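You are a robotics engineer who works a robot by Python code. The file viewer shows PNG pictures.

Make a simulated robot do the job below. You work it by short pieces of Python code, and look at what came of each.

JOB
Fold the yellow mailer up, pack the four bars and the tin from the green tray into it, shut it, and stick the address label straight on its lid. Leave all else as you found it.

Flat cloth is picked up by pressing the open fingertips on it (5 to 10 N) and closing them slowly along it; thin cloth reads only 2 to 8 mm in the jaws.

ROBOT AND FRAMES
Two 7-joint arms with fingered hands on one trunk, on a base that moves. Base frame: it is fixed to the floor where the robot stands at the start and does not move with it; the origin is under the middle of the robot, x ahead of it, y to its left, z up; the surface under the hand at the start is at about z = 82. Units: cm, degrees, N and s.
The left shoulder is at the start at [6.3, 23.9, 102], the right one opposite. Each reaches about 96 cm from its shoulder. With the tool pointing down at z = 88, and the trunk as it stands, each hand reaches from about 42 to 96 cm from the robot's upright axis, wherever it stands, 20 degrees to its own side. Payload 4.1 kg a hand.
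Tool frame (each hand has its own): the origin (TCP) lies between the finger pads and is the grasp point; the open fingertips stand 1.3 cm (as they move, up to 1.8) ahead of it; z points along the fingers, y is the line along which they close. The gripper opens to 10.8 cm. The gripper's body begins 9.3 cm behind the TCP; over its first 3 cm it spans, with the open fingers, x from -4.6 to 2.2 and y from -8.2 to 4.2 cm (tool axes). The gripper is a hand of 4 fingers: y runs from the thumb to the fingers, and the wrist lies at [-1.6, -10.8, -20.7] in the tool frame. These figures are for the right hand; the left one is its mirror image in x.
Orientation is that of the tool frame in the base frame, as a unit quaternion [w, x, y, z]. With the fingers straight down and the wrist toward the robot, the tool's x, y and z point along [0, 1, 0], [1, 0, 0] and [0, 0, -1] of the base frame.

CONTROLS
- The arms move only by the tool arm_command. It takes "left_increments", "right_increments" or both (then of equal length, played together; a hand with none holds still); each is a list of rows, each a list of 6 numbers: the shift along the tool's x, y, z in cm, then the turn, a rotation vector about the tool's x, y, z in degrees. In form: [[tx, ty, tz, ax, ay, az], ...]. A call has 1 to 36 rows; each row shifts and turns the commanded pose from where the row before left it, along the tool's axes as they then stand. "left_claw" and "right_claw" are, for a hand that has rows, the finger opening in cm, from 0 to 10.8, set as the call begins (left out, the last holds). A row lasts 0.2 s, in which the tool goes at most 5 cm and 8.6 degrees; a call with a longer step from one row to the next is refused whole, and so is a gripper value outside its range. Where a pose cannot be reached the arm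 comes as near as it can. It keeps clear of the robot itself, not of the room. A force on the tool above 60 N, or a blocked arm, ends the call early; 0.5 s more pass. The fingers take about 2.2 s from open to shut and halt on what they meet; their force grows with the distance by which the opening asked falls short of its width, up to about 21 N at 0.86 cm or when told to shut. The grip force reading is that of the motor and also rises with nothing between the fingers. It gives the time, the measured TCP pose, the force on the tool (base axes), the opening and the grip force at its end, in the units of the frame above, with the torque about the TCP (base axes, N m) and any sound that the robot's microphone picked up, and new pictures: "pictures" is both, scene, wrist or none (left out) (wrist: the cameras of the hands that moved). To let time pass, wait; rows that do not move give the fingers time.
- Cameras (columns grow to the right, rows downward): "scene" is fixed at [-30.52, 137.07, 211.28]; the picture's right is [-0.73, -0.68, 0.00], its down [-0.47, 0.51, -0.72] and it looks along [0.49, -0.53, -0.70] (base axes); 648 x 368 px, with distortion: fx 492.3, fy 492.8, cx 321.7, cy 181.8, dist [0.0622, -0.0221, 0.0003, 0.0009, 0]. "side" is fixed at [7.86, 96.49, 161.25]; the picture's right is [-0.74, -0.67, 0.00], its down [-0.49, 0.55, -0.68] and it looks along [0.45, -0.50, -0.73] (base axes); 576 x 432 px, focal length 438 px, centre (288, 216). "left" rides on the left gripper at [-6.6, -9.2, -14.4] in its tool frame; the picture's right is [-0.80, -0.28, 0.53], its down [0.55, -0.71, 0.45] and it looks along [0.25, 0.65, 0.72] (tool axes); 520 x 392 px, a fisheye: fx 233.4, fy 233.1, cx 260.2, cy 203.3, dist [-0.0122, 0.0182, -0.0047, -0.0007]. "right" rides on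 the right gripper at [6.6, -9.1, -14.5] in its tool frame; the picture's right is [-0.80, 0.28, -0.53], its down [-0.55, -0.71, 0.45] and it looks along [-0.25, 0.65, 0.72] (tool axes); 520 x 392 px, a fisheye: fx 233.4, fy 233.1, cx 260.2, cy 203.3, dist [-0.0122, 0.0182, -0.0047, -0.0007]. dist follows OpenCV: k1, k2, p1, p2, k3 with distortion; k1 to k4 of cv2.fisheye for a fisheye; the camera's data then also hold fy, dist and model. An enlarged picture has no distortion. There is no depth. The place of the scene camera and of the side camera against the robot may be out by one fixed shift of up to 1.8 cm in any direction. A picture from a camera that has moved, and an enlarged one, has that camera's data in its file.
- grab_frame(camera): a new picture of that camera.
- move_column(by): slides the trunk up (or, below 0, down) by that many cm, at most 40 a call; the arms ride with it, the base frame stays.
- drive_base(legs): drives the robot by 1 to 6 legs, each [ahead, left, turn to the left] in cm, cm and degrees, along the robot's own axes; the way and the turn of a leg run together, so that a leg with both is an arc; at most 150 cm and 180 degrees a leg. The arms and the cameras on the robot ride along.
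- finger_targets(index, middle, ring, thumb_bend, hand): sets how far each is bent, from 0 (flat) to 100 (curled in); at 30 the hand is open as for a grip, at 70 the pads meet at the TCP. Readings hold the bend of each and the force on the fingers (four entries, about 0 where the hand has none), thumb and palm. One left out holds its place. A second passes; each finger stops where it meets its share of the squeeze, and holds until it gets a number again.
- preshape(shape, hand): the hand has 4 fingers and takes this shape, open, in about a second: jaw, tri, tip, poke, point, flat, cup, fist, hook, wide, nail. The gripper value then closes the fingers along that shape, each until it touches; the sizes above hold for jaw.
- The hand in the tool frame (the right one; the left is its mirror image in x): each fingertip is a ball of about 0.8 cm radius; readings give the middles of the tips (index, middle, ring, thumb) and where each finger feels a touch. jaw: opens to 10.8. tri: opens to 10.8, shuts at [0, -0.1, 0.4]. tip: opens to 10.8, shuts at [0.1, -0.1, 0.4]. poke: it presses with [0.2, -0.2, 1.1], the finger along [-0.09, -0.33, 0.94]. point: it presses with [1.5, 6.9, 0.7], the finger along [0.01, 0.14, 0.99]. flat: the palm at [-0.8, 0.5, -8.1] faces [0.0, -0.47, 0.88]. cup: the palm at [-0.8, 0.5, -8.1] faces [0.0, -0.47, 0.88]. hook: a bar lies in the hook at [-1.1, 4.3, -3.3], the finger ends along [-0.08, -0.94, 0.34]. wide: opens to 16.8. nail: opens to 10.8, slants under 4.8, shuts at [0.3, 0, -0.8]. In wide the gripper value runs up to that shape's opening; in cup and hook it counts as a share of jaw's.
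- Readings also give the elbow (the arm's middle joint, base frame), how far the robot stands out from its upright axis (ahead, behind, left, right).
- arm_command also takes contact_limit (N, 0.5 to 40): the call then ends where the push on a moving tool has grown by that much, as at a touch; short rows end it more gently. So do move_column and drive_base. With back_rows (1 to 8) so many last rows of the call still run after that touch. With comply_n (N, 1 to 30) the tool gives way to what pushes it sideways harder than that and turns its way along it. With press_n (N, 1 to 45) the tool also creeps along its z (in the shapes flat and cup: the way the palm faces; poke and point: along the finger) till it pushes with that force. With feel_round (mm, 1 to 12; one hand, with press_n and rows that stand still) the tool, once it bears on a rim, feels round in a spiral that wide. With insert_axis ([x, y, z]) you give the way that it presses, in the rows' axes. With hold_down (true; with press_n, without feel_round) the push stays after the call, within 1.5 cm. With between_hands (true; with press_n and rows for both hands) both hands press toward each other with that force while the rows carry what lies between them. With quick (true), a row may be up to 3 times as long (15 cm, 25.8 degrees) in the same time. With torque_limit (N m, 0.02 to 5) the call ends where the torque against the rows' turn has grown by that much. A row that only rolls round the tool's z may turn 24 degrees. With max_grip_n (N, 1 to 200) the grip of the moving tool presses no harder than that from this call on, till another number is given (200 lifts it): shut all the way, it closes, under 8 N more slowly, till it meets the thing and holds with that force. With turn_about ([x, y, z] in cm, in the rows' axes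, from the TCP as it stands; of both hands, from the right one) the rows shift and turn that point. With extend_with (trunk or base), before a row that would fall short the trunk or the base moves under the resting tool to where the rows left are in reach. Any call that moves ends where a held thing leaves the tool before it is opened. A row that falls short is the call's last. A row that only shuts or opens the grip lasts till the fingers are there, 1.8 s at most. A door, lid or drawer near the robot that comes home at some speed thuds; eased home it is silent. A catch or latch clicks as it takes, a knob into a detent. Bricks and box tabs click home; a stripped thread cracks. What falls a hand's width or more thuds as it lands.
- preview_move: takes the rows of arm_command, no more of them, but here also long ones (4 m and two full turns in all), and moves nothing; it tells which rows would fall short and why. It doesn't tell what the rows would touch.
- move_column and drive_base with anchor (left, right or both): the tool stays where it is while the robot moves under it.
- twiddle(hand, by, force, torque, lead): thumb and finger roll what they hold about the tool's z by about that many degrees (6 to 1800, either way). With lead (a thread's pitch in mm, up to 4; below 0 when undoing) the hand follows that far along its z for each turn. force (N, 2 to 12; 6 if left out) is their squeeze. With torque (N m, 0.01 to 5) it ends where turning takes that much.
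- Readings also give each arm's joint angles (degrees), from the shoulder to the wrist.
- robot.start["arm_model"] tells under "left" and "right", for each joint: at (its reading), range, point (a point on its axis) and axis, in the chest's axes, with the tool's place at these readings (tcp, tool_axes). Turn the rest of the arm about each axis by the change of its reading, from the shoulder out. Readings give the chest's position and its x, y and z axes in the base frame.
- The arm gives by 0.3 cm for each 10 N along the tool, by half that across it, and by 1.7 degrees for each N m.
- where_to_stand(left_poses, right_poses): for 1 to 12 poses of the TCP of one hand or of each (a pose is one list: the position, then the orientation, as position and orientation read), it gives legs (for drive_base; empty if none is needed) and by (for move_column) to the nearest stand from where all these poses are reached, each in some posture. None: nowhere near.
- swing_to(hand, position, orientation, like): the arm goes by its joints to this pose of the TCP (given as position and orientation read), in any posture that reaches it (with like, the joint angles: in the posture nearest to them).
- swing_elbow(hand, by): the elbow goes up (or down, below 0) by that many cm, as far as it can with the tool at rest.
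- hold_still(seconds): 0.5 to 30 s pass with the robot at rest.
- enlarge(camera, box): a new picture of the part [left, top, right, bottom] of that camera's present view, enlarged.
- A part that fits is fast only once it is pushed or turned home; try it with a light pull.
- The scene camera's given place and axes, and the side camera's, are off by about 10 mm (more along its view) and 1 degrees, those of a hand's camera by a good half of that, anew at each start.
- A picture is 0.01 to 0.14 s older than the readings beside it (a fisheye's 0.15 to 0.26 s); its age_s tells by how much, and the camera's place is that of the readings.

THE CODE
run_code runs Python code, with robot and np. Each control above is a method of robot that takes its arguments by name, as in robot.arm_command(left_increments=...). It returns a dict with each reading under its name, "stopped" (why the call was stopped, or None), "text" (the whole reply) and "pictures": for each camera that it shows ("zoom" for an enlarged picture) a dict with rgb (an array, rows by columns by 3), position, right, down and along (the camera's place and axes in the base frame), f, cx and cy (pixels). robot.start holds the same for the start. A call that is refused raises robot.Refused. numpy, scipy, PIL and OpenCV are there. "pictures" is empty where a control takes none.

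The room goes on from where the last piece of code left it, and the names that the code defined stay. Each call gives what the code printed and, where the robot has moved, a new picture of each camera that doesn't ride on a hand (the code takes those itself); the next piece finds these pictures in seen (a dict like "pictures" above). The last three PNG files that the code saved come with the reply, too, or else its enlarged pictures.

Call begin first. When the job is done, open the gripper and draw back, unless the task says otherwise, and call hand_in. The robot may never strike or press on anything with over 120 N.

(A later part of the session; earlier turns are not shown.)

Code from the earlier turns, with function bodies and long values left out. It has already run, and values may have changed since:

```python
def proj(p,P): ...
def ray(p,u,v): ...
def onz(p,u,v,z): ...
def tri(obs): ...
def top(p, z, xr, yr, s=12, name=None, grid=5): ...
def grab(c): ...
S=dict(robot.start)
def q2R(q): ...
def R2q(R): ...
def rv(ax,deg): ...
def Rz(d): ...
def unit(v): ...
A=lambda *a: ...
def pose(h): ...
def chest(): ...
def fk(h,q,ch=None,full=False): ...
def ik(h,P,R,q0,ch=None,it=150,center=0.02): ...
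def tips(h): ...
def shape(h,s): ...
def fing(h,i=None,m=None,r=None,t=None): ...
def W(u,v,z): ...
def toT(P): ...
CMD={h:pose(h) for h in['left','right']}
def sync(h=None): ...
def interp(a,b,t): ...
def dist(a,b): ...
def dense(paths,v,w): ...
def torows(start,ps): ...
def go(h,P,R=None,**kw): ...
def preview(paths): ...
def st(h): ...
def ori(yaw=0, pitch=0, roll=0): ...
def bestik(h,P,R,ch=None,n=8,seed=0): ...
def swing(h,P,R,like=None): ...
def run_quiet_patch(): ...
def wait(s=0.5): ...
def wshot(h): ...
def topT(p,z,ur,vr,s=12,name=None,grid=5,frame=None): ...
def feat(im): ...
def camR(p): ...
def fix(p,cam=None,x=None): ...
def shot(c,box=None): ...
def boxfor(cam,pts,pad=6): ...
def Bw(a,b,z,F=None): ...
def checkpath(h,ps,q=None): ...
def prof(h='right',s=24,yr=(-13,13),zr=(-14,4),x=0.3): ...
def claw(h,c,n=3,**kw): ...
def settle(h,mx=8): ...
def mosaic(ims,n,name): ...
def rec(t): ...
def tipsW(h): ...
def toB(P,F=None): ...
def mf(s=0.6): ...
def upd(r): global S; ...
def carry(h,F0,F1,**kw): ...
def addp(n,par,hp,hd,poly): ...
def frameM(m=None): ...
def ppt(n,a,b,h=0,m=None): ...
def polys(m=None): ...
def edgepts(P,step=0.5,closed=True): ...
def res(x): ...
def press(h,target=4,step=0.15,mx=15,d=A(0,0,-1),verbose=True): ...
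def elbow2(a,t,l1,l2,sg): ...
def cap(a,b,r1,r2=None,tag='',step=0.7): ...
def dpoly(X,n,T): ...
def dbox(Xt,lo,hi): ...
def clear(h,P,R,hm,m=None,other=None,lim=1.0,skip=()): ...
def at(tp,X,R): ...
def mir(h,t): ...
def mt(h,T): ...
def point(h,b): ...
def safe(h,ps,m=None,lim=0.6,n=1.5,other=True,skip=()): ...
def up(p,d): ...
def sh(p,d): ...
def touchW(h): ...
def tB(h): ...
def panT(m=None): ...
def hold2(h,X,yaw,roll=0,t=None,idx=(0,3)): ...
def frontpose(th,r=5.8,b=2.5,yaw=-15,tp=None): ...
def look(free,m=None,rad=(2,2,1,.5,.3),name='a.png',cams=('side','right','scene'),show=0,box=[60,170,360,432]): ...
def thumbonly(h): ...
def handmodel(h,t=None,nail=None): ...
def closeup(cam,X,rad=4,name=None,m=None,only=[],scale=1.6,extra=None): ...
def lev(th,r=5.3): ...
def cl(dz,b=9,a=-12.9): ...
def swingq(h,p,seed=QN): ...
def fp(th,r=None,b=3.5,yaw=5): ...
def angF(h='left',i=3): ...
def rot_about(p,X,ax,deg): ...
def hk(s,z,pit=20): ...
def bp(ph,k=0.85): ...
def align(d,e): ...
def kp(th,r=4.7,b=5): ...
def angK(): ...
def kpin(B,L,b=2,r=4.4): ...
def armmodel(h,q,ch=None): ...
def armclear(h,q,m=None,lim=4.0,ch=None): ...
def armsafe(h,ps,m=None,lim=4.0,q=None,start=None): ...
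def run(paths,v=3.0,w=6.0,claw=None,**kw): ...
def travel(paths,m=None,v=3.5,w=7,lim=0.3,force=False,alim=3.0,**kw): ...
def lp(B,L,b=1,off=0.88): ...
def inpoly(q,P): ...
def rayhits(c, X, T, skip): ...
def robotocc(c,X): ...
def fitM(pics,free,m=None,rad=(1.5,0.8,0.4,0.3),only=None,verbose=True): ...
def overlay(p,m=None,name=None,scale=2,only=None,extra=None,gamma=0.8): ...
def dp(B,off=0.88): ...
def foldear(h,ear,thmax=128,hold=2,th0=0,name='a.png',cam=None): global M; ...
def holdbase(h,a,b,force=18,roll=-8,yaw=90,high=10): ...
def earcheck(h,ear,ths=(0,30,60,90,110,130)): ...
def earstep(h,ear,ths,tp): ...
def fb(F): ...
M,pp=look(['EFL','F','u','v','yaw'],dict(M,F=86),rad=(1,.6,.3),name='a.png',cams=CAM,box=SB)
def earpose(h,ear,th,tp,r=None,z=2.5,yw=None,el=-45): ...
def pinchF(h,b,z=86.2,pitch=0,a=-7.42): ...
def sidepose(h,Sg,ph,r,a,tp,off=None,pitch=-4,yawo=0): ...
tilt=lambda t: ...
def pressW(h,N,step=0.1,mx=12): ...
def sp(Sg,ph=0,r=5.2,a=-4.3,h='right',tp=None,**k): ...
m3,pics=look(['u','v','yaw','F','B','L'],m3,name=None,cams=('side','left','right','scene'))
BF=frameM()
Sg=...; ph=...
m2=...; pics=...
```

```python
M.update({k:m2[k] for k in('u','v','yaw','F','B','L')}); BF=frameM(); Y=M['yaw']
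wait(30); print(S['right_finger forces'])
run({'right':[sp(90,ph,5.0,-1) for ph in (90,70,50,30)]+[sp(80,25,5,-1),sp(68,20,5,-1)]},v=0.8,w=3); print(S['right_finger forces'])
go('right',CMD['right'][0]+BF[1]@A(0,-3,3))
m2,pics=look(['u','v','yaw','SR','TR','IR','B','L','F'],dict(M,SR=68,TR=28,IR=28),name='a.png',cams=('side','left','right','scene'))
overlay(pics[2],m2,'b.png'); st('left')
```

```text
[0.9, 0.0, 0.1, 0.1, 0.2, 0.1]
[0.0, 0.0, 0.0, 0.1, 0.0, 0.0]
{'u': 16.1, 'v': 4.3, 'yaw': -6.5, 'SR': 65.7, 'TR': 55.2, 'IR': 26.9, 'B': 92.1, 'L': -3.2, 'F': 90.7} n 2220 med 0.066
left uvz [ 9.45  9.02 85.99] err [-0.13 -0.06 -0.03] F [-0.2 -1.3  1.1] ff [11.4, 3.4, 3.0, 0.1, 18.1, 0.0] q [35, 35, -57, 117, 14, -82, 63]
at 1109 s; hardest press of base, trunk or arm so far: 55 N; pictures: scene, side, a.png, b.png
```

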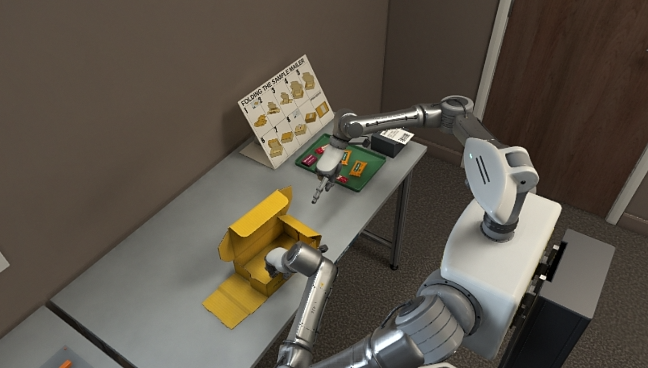

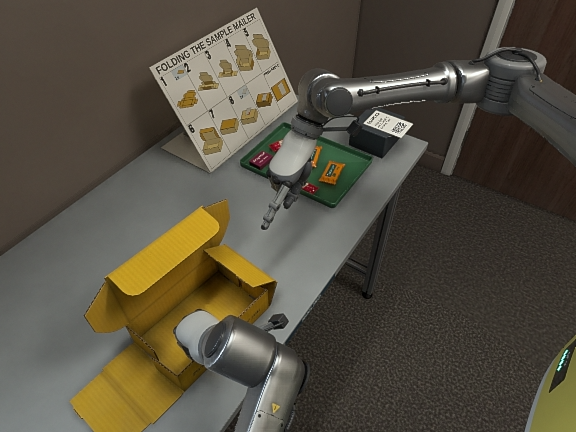

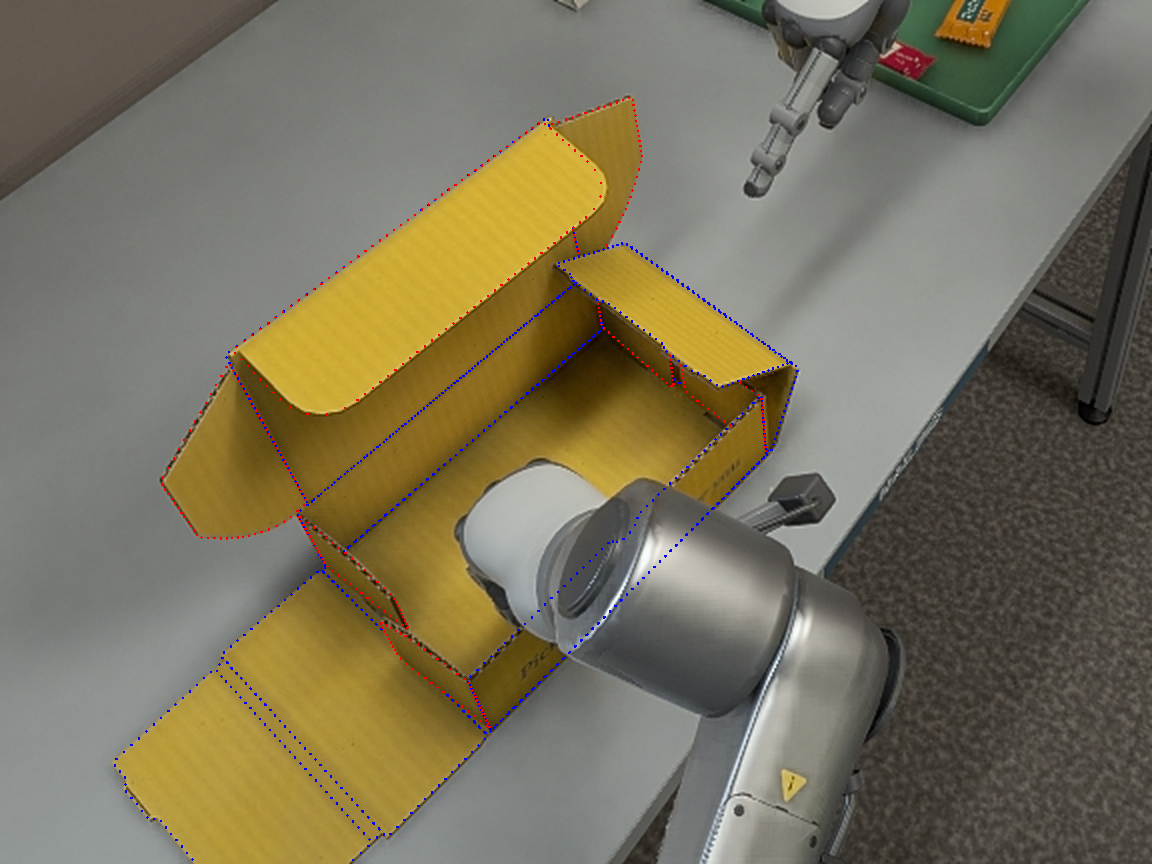

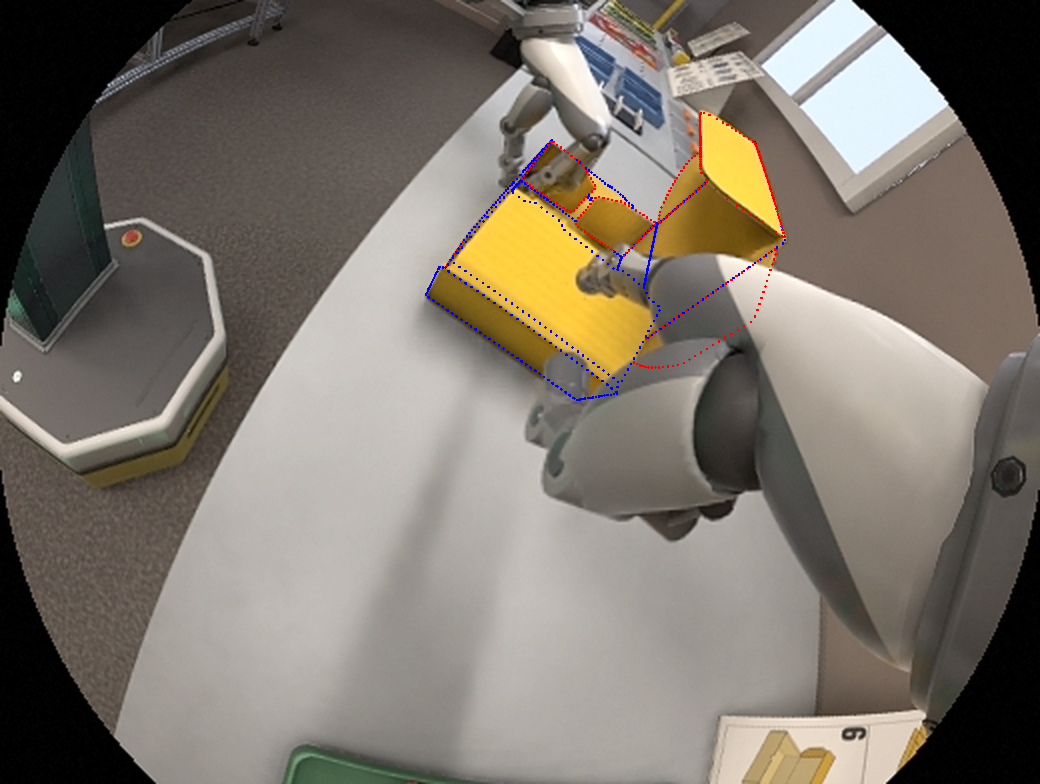

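```python
M.update(m2); BF=frameM(); Y=M['yaw']
shape('right','jaw'); claw('right',6,max_grip_n=8); settle('right'); print(tips('right'))
def jawtips(h,c):
    t=np.array([[0.85,c/2+0.78,0.45],[-1,c/2+0.78,0.43],[-2.7,c/2+0.85,0.0],[np.interp(c,[0,10.8],[0.1,-0.7]),-c/2-0.8,0.28]])
    if h=='left': t[:,0]*=-1
    return t
def rollpose(h,Sg,ph,zt,r=5.0,a=0,bt=12.45,pitch=None,c=None):
    s='R' if h=='right' else 'L'; sg=-1 if s=='R' else 1
    T_=min(90,max(ph*0.55,ph-90)); mm=dict(M,**{'S'+s:Sg,'T'+s:T_,'I'+s:ph-T_})
    Xf=toB(ppt('I'+s,a,sg*(19.1+r),-0.88,mm))
    if pitch is None:
        d=A(bt-abs(Xf[1]),Xf[2]-zt); pitch=np.degrees(np.arctan2(d[1],d[0])); c=max(0,np.hypot(*d)-1.58)
    t=jawtips(h,c); tp=(t[0]+t[1])/2; tp[0]=-0.5*(1 if h=='right' else -1)
    return at(tp,Bw(*Xf),ori(Y-sg*90,pitch)),c,pitch,mm
RP=[(66,82,dict(zt=0,pitch=30,c=6)),(78,85,dict(zt=0,pitch=30,c=6)),(88,90,dict(zt=86.2)),(89,110,dict(zt=85.8)),(89,125,dict(zt=85.5)),(89,140,dict(zt=85.2)),(89,155,dict(zt=84.8)),(89,168,dict(zt=84.4)),(90,180,dict(zt=84.1))]
for Sg,ph,k in RP:
    (P,R),c,pt,mm=rollpose('right',Sg,ph,**k)
    print(Sg,ph,round(c,2),round(pt),np.round(toB(P),1),clear('right',P,R,handmodel('right',jawtips('right',c)),mm,(pose('left'),handmodel('left')),0.6),checkpath('right',[(P,R)])[0][::3],armclear('right',ik('right',P,R,S['right_joint angles'])[0],mm))
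```

```text
[[ 0.9   3.78  0.47]
 [-1.03  3.72  0.49]
 [-2.82  3.8   0.  ]
 [-0.44 -3.83  0.34]]
66 82 6 30 [ -0.5 -13.8  90.9] {'IR:ringtip': 0.5, 'IR:midtip': 0.0, 'IR:idxtip': 0.0} ([41, 44, -38, 93, 110, -53, -57], 51) {}
78 85 6 30 [ -0.5 -11.6  90.2] {'IR:ringtip': 0.5, 'IR:midtip': 0.0, 'IR:idxtip': 0.0} ([42, 41, -39, 92, 109, -51, -56], 52) {}
88 90 5.9 35 [-0.5 -9.6 88.7] {'EFR:thbtip': 0.5, 'SR:thbtip': -0.0, 'IR:ringtip': 0.4, 'IR:midtip': 0.0, 'IR:idxtip': 0.0} ([39, 36, -36, 88, 110, -52, -63], 54) {}
89 110 5.35 24 [-0.5 -9.4 87.6] {'EFR:thbtip': 0.4, 'SR:thbtip': 0.0, 'IR:ringtip': 0.4, 'IR:midtip': 0.0, 'IR:idxtip': 0.0} ([46, 40, -47, 91, 102, -48, -51], 53) {}
89 125 4.68 16 [-0.5 -9.6 86.8] {'EFR:thbtip': 0.4, 'SR:thbtip': 0.0, 'IR:ringtip': 0.4, 'IR:midtip': 0.0, 'IR:idxtip': 0.0} ([50, 41, -53, 92, 96, -48, -43], 52) {}
89 140 3.83 8 [-0.5 -9.8 86. ] {'EFR:thbtip': 0.4, 'SR:thbtip': -0.0, 'IR:ringtip': 0.3, 'IR:midtip': 0.0, 'IR:idxtip': 0.0} ([54, 41, -59, 93, 91, -50, -36], 51) {}
89 155 2.83 2 [ -0.5 -10.3  85.3] {'EFR:thbtip': 0.4, 'SR:thb': 0.5, 'SR:thbtip': -0.0, 'IR:ringtip': 0.3, 'IR:midtip': 0.0, 'IR:idxtip': 0.0} ([56, 40, -62, 92, 87, -53, -31], 52) {}
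89 168 1.83 -1 [ -0.5 -10.7  84.8] {'EFR:thbtip': 0.3, 'SR:thb': 0.4, 'SR:thbtip': -0.0, 'IR:ringtip': 0.2, 'IR:midtip': 0.0, 'IR:idxtip': 0.0} ([57, 40, -64, 92, 85, -54, -29], 52) {}
90 180 0.85 -2 [ -0.5 -11.2  84.5] {'EFR:thbtip': 0.3, 'EFR:idxtip': 0.3, 'EBR:ringtip': 0.2, 'EBR:midtip': 0.1, 'SR:thb': 0.5, 'SR:thbtip': 0.0, 'IR:ringtip': 0.1, 'IR:midtip': 0.0, 'IR:idxtip': 0.0} ([57, 40, -64, 92, 85, -55, -29], 52) {}
at 1112 s; hardest press of base, trunk or arm so far: 55 N; pictures: scene, side
```

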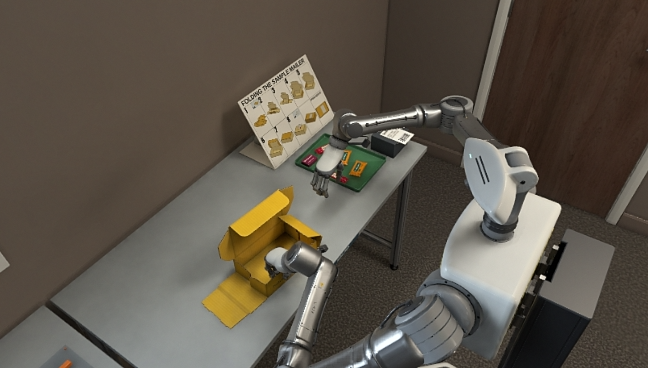

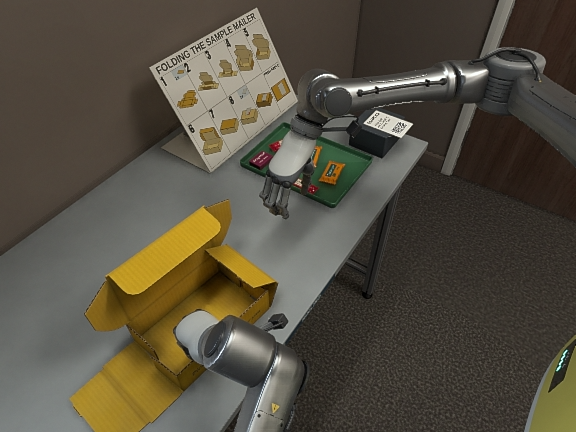

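```python
pressW('left',5)
p0=rollpose('right',66,82,0,pitch=33,c=6)[0]
travel({'right':[sh(p0,BF[1]@A(0,-2,3)),sh(p0,BF[1]@A(0,-0.3,0.5))]},v=2,lim=0.1)
def rstep(h,Sg,ph,**k):
    p,c,pt,mm=rollpose(h,Sg,ph,**k)
    kw={} if abs(c-CL[h])<0.31 else dict(claw=float(round(c,2)))
    if kw: CL[h]=c
    r=run({h:[p,p]},v=0.6,w=3,**kw)
    print(Sg,ph,'c',round(c,2),S[h+'_opening'],S[h+'_finger forces'],np.round(toB(tipsW(h))[[0,3]],1).tolist(),np.round(BF[1].T@S[h+'_wrist_force'],1),[l for l in r['text'].split('\n') if 'sound' in l or 'click' in l])
    return r
CL={'right':6,'left':0}
for Sg,ph,k in [(72,84,dict(zt=0,pitch=33,c=6)),(80,86,dict(zt=0,pitch=34,c=6)),(88,90,dict(zt=86.2)),(89,100,dict(zt=86)),(89,112,dict(zt=85.8)),(89,125,dict(zt=85.5))]:
    rstep('right',Sg,ph,**k)
    if max(S['right_finger forces'])>7: break
m2,pics=look(['u','v','yaw','SR','TR','IR','B','L','F'],dict(M,SR=88,TR=ph*0.55,IR=ph*0.45-3),name='a.png',cams=('side','left','right','scene'))
overlay(pics[2],m2,'b.png')
```

```text
pressW left [-0.42 -1.81  5.92] [11.2, 3.2, 3.2, 0.0, 17.5, 0.0] [ 9.59  9.08 85.82]
72 84 c 6 6.01 [0.1, 0.5, 0.0, 0.1, 0.0, 0.1] [[-1.4, -9.3, 91.8], [-0.1, -15.8, 87.8]] [-0.3  0.2  0.4] []
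80 86 c 6 6.01 [0.0, 0.5, 0.0, 0.1, 0.0, 0.0] [[-1.2, -7.7, 91.2], [0.1, -14.1, 87.1]] [1.  0.5 0.2] []
88 90 c 5.9 6.2 [0.0, 0.3, 0.0, 0.1, 1.1, 0.0] [[-1.5, -6.4, 90.4], [-0.2, -12.9, 86.1]] [ 1.2 -1.1  1.9] []
89 100 c 5.7 5.33 [0.1, 0.8, 0.0, 0.1, 0.7, 0.0] [[-1.3, -6.4, 89.2], [-0.2, -12.5, 86.0]] [-0.6 -0.5  1. ] []
89 112 c 5.25 4.96 [0.1, 0.9, 0.3, 0.0, 0.3, 0.1] [[-1.3, -6.4, 88.2], [-0.2, -12.5, 85.8]] [0.6 0.2 1.7] []
89 125 c 4.68 4.56 [0.4, 1.0, 0.4, 0.0, 0.6, 0.1] [[-1.4, -6.8, 87.2], [-0.2, -12.7, 85.6]] [ 0.3 -0.2  2.3] []
{'u': 16.0, 'v': 4.2, 'yaw': -7.9, 'SR': 87.8, 'TR': 54.6, 'IR': 70.9, 'B': 91.7, 'L': -2.7, 'F': 91.0} n 1779 med 0.06
at 1125 s; hardest press of base, trunk or arm so far: 55 N; pictures: scene, side, a.png, b.png
```

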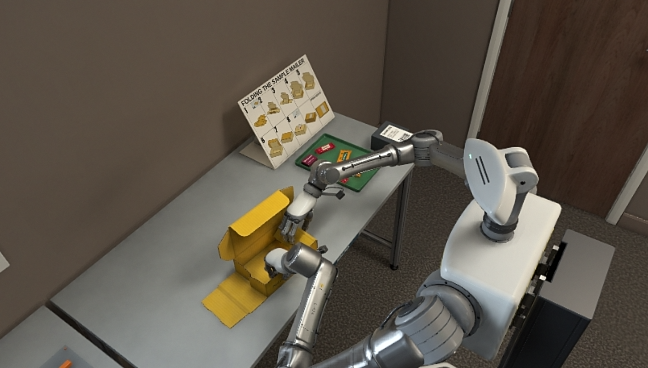

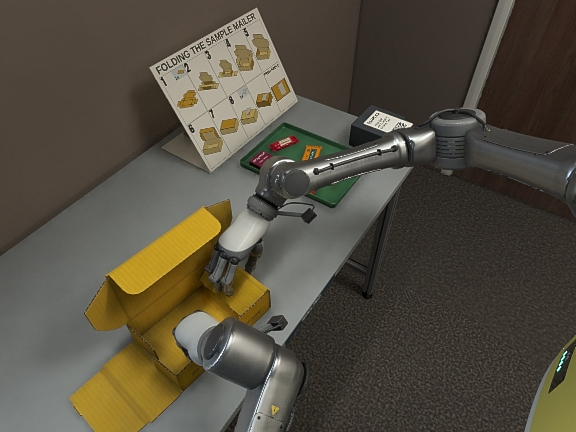

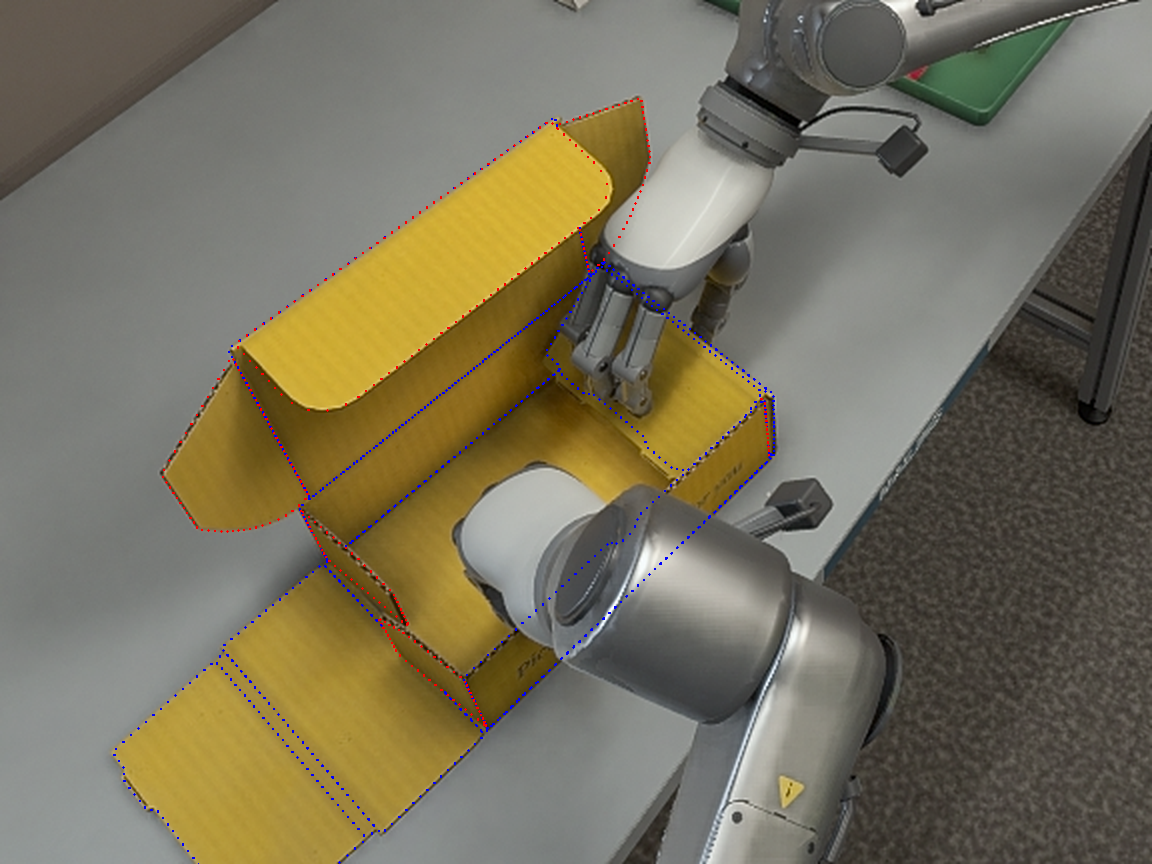

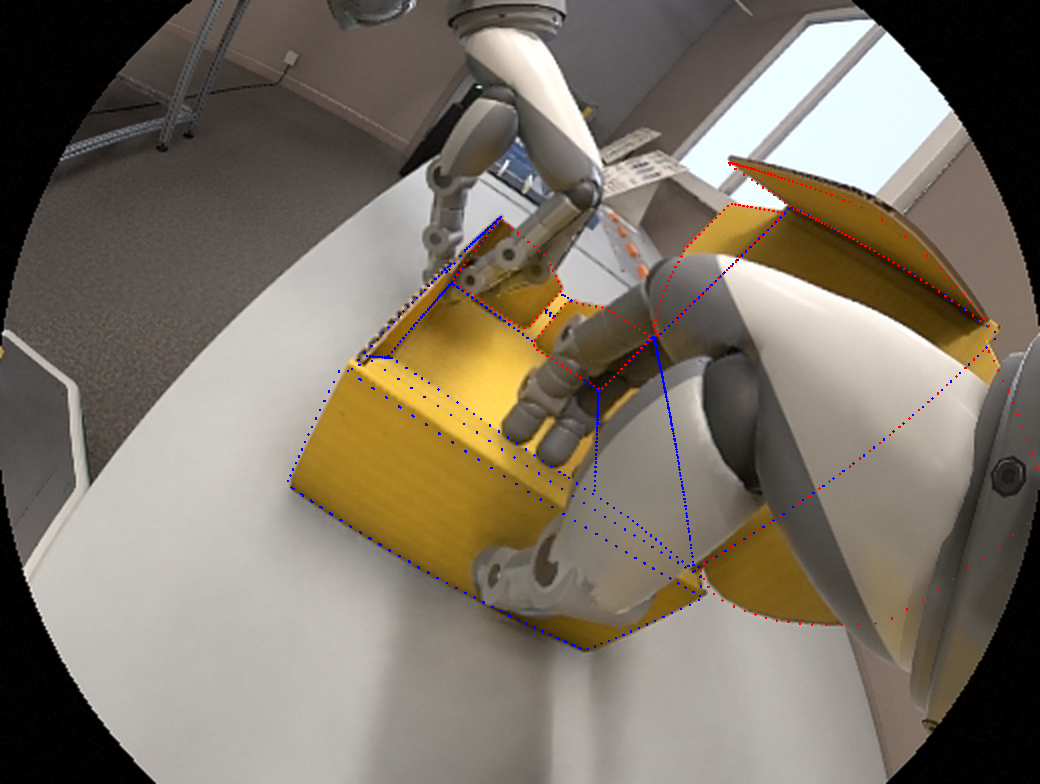

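```python
M.update({k:m2[k] for k in('u','v','yaw','F','B','L')}); BF=frameM(); Y=M['yaw']
for Sg,ph,k in [(89,135,dict(zt=85.3)),(89,145,dict(zt=85.1)),(89,154,dict(zt=84.8)),(89,162,dict(zt=84.6)),(89,169,dict(zt=84.4))]:
    r=rstep('right',Sg,ph,**k)
    if max(S['right_finger forces'])>7: break
m2,pics=look(['u','v','yaw','SR','TR','IR','B','L','F'],dict(M,SR=88,TR=ph*0.52,IR=ph*0.48-3),name='a.png',cams=('side','left','right','scene'))
p,_=closeup('side',Bw(0,-10,84),7,'b.png')
p,_=closeup('left',Bw(-2,-10,84),6,'c.png')
```

```text
89 135 c 4.13 4.05 [1.0, 1.0, 0.6, 0.0, 1.2, 0.0] [[-1.3, -7.2, 86.3], [-0.2, -12.5, 85.4]] [1.4 1.1 2.8] []
89 145 c 3.52 3.35 [1.0, 1.0, 0.1, 0.1, 1.7, 0.0] [[-1.2, -7.7, 85.5], [-0.1, -12.5, 85.2]] [-0.4 -1.3  3.3] []
89 154 c 2.91 3.04 [1.8, 0.8, 0.0, 0.0, 3.9, 0.0] [[-1.4, -8.3, 85.0], [-0.4, -12.4, 85.0]] [ 0.9 -0.6  2.9] []
89 162 c 2.31 2.61 [3.1, 2.2, 0.0, 0.1, 5.0, 0.0] [[-1.2, -8.6, 84.6], [-0.2, -12.3, 84.8]] [-0.3  0.   5.2] []
89 169 c 1.75 2.68 [5.6, 4.4, 0.0, 0.0, 4.6, 0.0] [[-1.5, -8.6, 84.6], [-0.5, -12.5, 84.8]] [1.  3.5 9. ] []
{'u': 15.9, 'v': 4.2, 'yaw': -8.3, 'SR': 88.0, 'TR': 112.5, 'IR': 46.2, 'B': 91.1, 'L': -1.9, 'F': 91.3} n 1681 med 0.057
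at 1130 s; hardest press of base, trunk or arm so far: 55 N; pictures: scene, side, a.png, b.png, c.png
```

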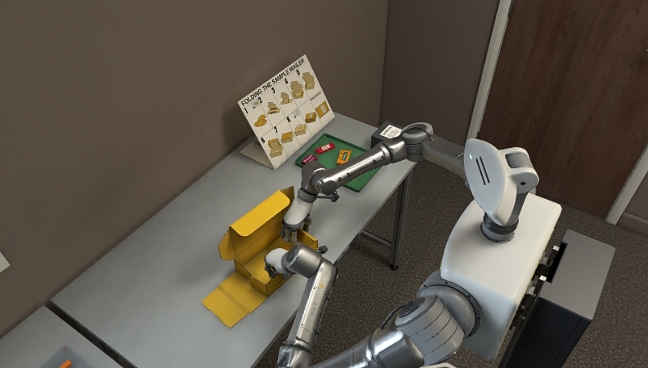

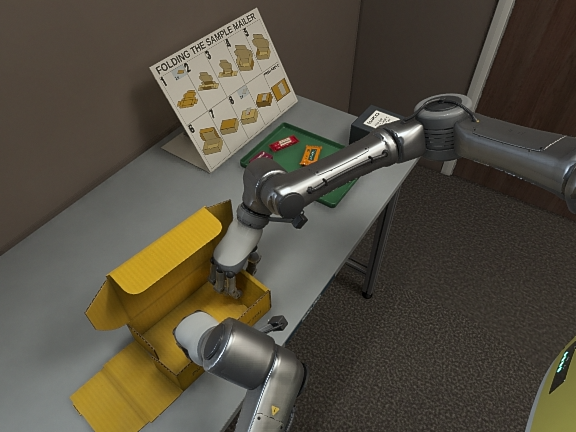

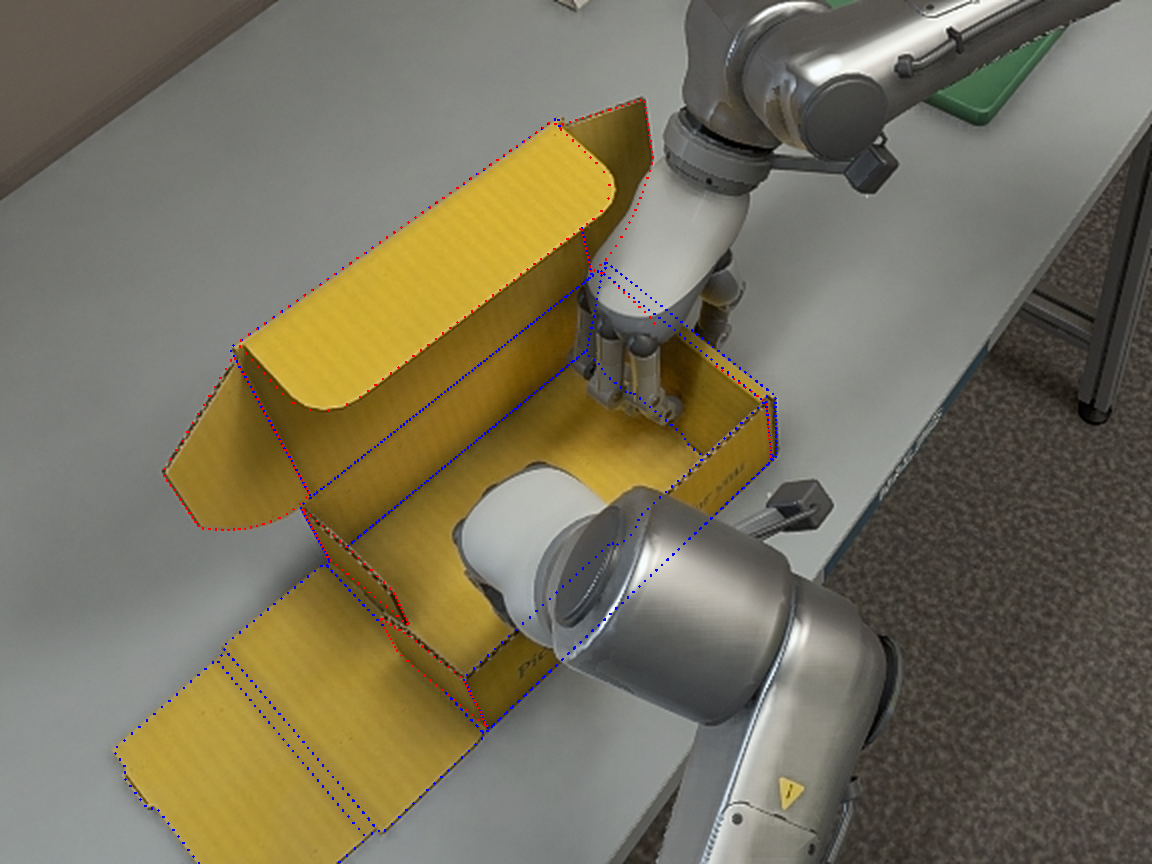

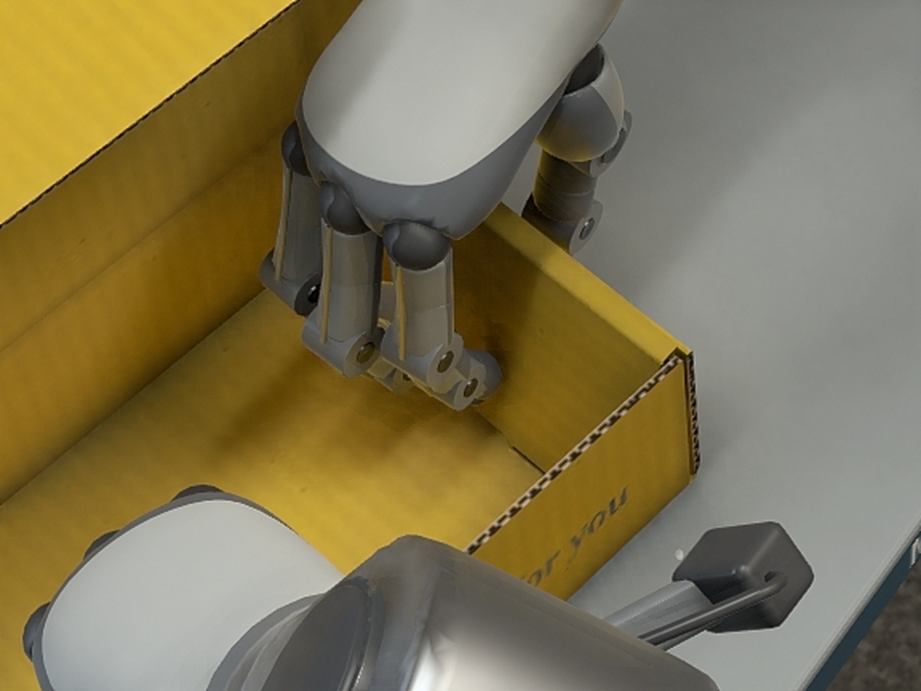

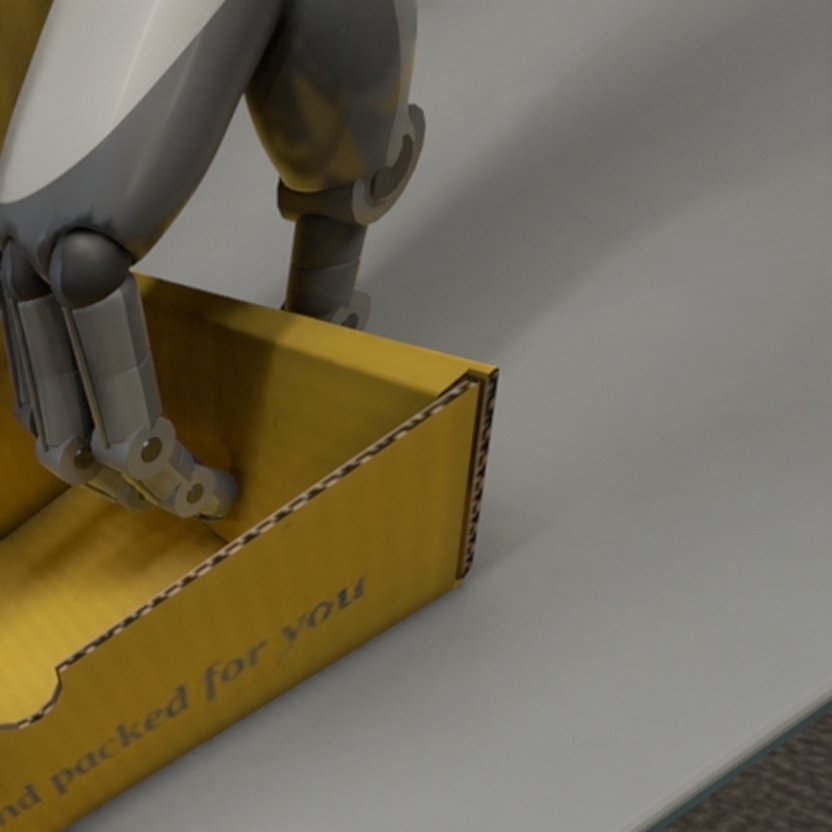

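```python
M.update({k:m2[k] for k in('u','v','yaw','F','B','L')}); BF=frameM(); Y=M['yaw']
def info(h,r=None):
    r=r or S
    print('op',S[h+'_opening'],S[h+'_finger forces'],np.round(toB(tipsW(h))[[0,3]],1).tolist(),np.round(BF[1].T@S[h+'_wrist_force'],1),'other',np.round(BF[1].T@S[('left' if h=='right' else 'right')+'_wrist_force'],1),[l for l in r['text'].split('\n') if 'sound' in l or 'click' in l or 'heard' in l])
r=go('right',CMD['right'][0]+A(0,0,0.3),v=0.3); info('right',r)
r=run({'right':[sh(CMD['right'],BF[1]@A(0,-0.1,0.1))]*3},claw=1.4,max_grip_n=15); info('right',r)
r=wait(0.5); info('right',r)
print(r['text'])
```

```text
op 2.68 [4.6, 3.4, 0.1, 0.0, 4.2, 0.0] [[-1.3, -8.6, 84.6], [-0.3, -12.5, 84.9]] [2.3 3.3 4.8] other [-1.5 -0.4  3.9] []
op 2.37 [7.6, 4.8, 0.1, 0.1, 10.0, 0.1] [[-1.2, -9.0, 84.8], [-0.3, -12.4, 84.9]] [1.6 2.1 3.2] other [-1.  -0.8  3.6] []
op 2.36 [7.4, 4.4, 1.3, 0.0, 10.0, 0.0] [[-1.4, -9.0, 84.7], [-0.4, -12.6, 85.0]] [0.9 2.5 3.4] other [-0.8 -1.2  3.5] []
time_s: 1132.4
left_position: [41.56, 80.44, 85.91]
left_orientation: [0.019, 0.718, 0.696, 0.019]
left_wrist_force: [-0.8, -1.2, 3.5]
left_mean force: [-0.92, -1.05, 3.74]
left_moment: [0.02, 0.04, -0.03]
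left_opening: 0.0
left_gripper_force: 19.8
left_shape: jaw
left_bend: [71.0, 71.0, 71.0, 68.0]
left_finger forces: [9.1, 3.4, 3.8, 0.0, 17.3, 0.0]
left_fingertips: [[-0.85, 0.24, 0.44], [0.89, 0.34, 0.18], [2.8, 0.34, 0.02], [-0.11, -1.07, 0.3]]
left_touch: [[-0.9, -0.19, 0.37], [0.89, -0.21, 0.21], [2.78, -0.3, -0.05], [-0.12, -0.48, 0.32]]
left_joint angles: [35.1, 35.1, -57.0, 116.9, 13.3, -81.2, 63.1]
left_elbow: [8.83, 108.42, 98.91]
right_position: [48.23, 65.74, 85.11]
right_orientation: [-0.002, -0.002, 1.0, -0.01]
right_wrist_force: [0.9, 2.5, 3.4]
right_mean force: [1.12, 1.98, 3.25]
right_moment: [0.15, -0.01, -0.01]
right_opening: 2.36
right_gripper_force: 15.3
right_shape: jaw
right_bend: [63.0, 63.0, 64.0, 60.0]
right_finger forces: [7.4, 4.4, 1.3, 0.0, 10.0, 0.0]
right_fingertips: [[1.0, 1.67, 0.38], [-0.85, 1.8, 0.41], [-2.83, 1.75, 0.06], [0.01, -1.88, 0.15]]
right_touch: [[0.88, 1.22, 0.57], [-0.95, 1.25, 0.66], [-2.79, 1.1, 0.17], [0.03, -1.17, 0.15]]
right_joint angles: [60.4, 42.3, -69.4, 94.5, 86.4, -49.6, -25.5]
right_elbow: [29.9, 27.59, 113.0]
trunk travel left (down, up): [-74.4, 19.6]
robot x, y, heading: [-15.6, 63.0, 8.1]
stands out: [69.7, 28.9, 48.9, 48.5]
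chest position: [-15.46, 63.09, 123.88]
chest axes: [[0.9901, 0.1406, -0.0037], [-0.1406, 0.9901, -0.0001], [0.0036, 0.0006, 1.0]]
hardest press of base, trunk or arm so far: 55 N
stops so far: 1
at 1132 s; hardest press of base, trunk or arm so far: 55 N; pictures: scene, side
```

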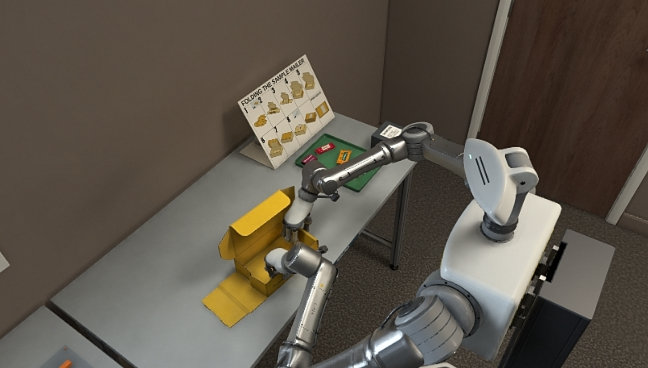

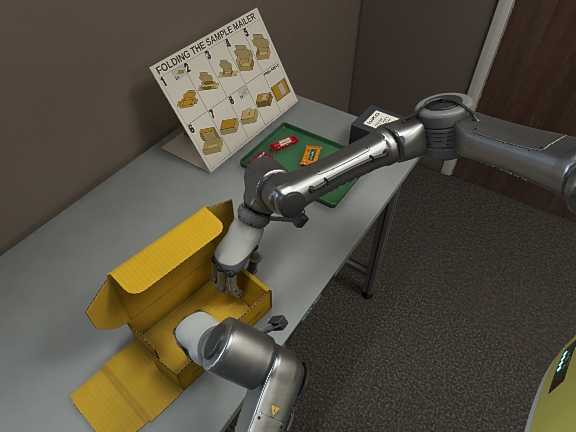

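```python
r=run({'right':[sh(CMD['right'],BF[1]@A(0,-0.1,0.12))]*3},claw=0.6,max_grip_n=200); info('right',r)
for k in range(4):
    r=wait(0.5); info('right',r)
    f=BF[1].T@np.array(S['right_mean force'])
    r=go('right',CMD['right'][0]+BF[1]@A(0,np.clip(f[1]*0.04,-0.2,0.2)*0+(-12.4+(S['right_opening']+1.4)/2-toB(CMD['right'][0])[1])*0.7,np.clip((f[2]-0.5)*0.04,-0.1,0.15))); info('right',r)
p,_=closeup('side',Bw(0,-10,84),7,'b.png')
```

```text
op 2.0 [11.2, 5.5, 2.3, 0.0, 15.5, 0.1] [[-1.4, -9.1, 84.8], [-0.4, -12.5, 85.1]] [0.4 4.  1. ] other [-0.1 -2.7  5.2] []
op 2.08 [11.3, 5.6, 2.1, 0.0, 15.4, 0.0] [[-1.4, -9.1, 84.8], [-0.4, -12.5, 85.1]] [1.2 3.4 0.9] other [ 0.8 -2.2  3.2] []
op 2.04 [10.3, 5.0, 1.5, 0.1, 15.6, 0.0] [[-1.3, -9.2, 84.8], [-0.3, -12.5, 85.1]] [0.8 1.9 0. ] other [ 0.  -1.5  4. ] []
op 1.98 [10.0, 5.2, 1.8, 0.1, 15.5, 0.0] [[-1.3, -9.2, 84.8], [-0.3, -12.5, 85.1]] [-1.2  1.3 -0.1] other [ 0.7 -2.2  4.5] []
op 1.91 [9.8, 5.0, 2.4, 0.1, 15.8, 0.1] [[-1.3, -9.3, 84.7], [-0.3, -12.5, 85.0]] [-0.   2.2  0.4] other [-0.1 -2.5  2.5] []
op 1.83 [9.8, 5.1, 2.1, 0.0, 15.8, 0.0] [[-1.2, -9.3, 84.8], [-0.3, -12.5, 85.0]] [-0.5  1.4  2.1] other [ 0.2 -1.9  3.8] []
op 1.83 [9.6, 4.7, 1.7, 0.1, 14.7, 0.0] [[-1.2, -9.3, 84.8], [-0.3, -12.4, 85.0]] [-0.6  2.  -0.5] other [-1.  -2.4  3.1] []
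op 1.83 [9.5, 4.6, 1.7, 0.0, 14.4, 0.1] [[-1.3, -9.4, 84.8], [-0.4, -12.5, 85.1]] [ 0.2  1.3 -0.2] other [-0.8 -1.9  3.6] []
op 1.76 [9.1, 4.4, 1.4, 0.0, 15.0, 0.0] [[-1.3, -9.4, 84.8], [-0.4, -12.5, 85.1]] [-0.4 -0.2  0.5] other [ 0.4 -1.7  3.2] []
at 1139 s; hardest press of base, trunk or arm so far: 55 N; pictures: scene, side, b.png
```

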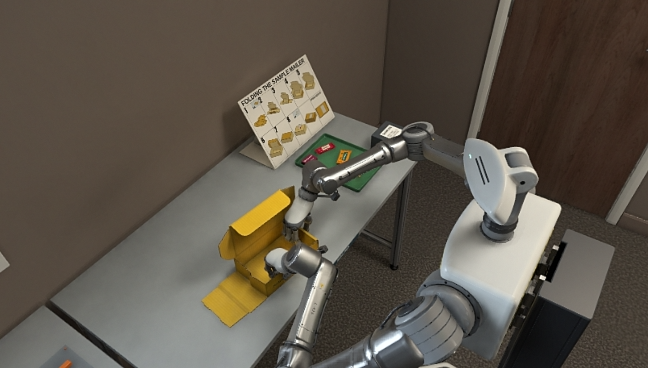

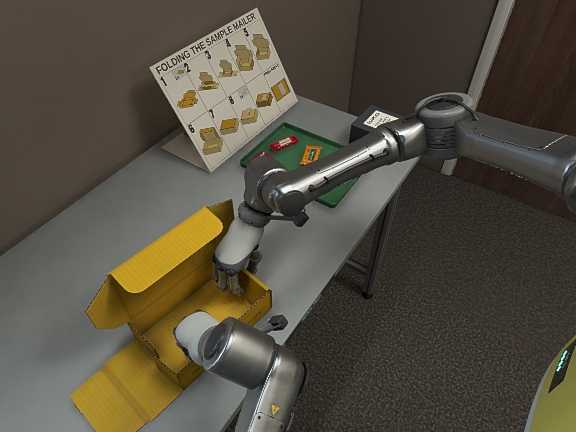

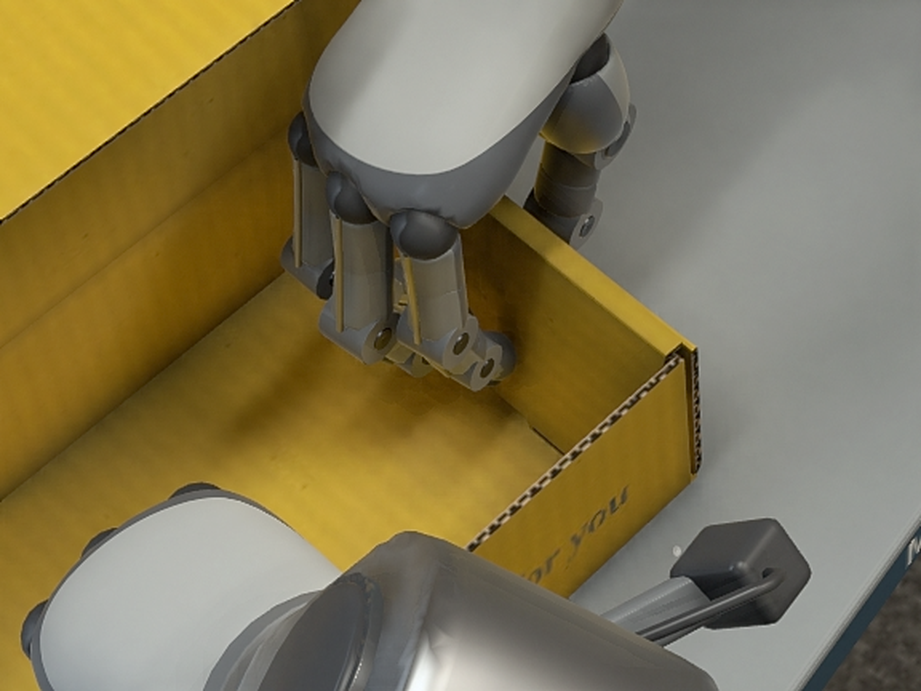

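```python
r=run({'right':[CMD['right']]*3},claw=0); info('right',r)
for k in range(8):
    r=wait(1.0); info('right',r)
    f=BF[1].T@np.array(S['right_mean force'])
    d=A(0,(-12.42+(S['right_opening']+1.4)/2-toB(CMD['right'][0])[1])*0.7,np.clip((f[2]-0.0)*0.04,-0.1,0.15))
    if np.linalg.norm(d)>0.03:
        r=go('right',CMD['right'][0]+BF[1]@d); info('right',r)
    if S['right_opening']<0.95: break
p,_=closeup('side',Bw(0,-10,84),7,'b.png')
```

```text
op 1.64 [8.5, 4.8, 2.0, 0.0, 14.7, 0.0] [[-1.4, -9.5, 84.8], [-0.4, -12.4, 85.0]] [1.  1.1 0. ] other [-0.8 -0.8  2.3] []
op 1.53 [7.7, 4.5, 1.7, 0.1, 14.9, 0.1] [[-1.3, -9.7, 84.9], [-0.4, -12.5, 85.0]] [ 0.3 -1.3 -0.5] other [-0.8 -0.1  2.6] []
op 1.47 [8.5, 5.3, 1.8, 0.0, 14.5, 0.1] [[-1.3, -9.8, 84.7], [-0.3, -12.5, 84.9]] [ 0.6  1.4 -0.4] other [-1.3 -0.2  4.1] []
op 1.4 [8.3, 5.1, 1.5, 0.0, 15.3, 0.1] [[-1.3, -9.9, 84.7], [-0.3, -12.5, 84.9]] [0.1 0.1 0. ] other [0.9 1.6 3.8] []
op 1.41 [8.1, 4.6, 1.3, 0.1, 14.9, 0.0] [[-1.3, -9.9, 84.7], [-0.3, -12.5, 85.0]] [ 0.  -0.6 -0.5] other [-1.7  1.2  3.7] []
op 1.31 [8.1, 4.2, 1.1, 0.0, 15.4, 0.1] [[-1.2, -9.8, 84.7], [-0.3, -12.4, 85.0]] [ 0.1 -1.5  0.2] other [1.2 1.  2.7] []
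op 1.21 [8.7, 4.4, 1.1, 0.1, 14.9, 0.0] [[-1.2, -10.0, 84.7], [-0.3, -12.6, 85.0]] [-0.3 -0.4  0.2] other [-1.   1.4  4.3] []
op 1.02 [7.5, 4.1, 0.6, 0.1, 14.3, 0.0] [[-1.3, -10.3, 84.7], [-0.3, -12.4, 85.1]] [ 1.  -2.1 -0.3] other [0.5 1.4 3. ] []
op 0.96 [7.7, 5.3, 0.2, 0.1, 14.4, 0.1] [[-1.2, -10.3, 84.6], [-0.3, -12.2, 85.1]] [ 0.6 -0.9 -0.1] other [-0.3  1.1  2.7] []
op 0.94 [7.8, 4.8, 1.8, 0.1, 15.1, 0.0] [[-1.2, -10.3, 84.6], [-0.3, -12.2, 85.1]] [ 0.7 -0.3  0.2] other [-0.2  1.   2.5] []
op 0.93 [7.8, 4.7, 1.6, 0.1, 15.2, 0.0] [[-1.2, -10.3, 84.6], [-0.3, -12.2, 85.0]] [ 0.8 -1.8 -0.3] other [-0.3  1.7  1.9] []
at 1149 s; hardest press of base, trunk or arm so far: 55 N; pictures: scene, side, b.png
```

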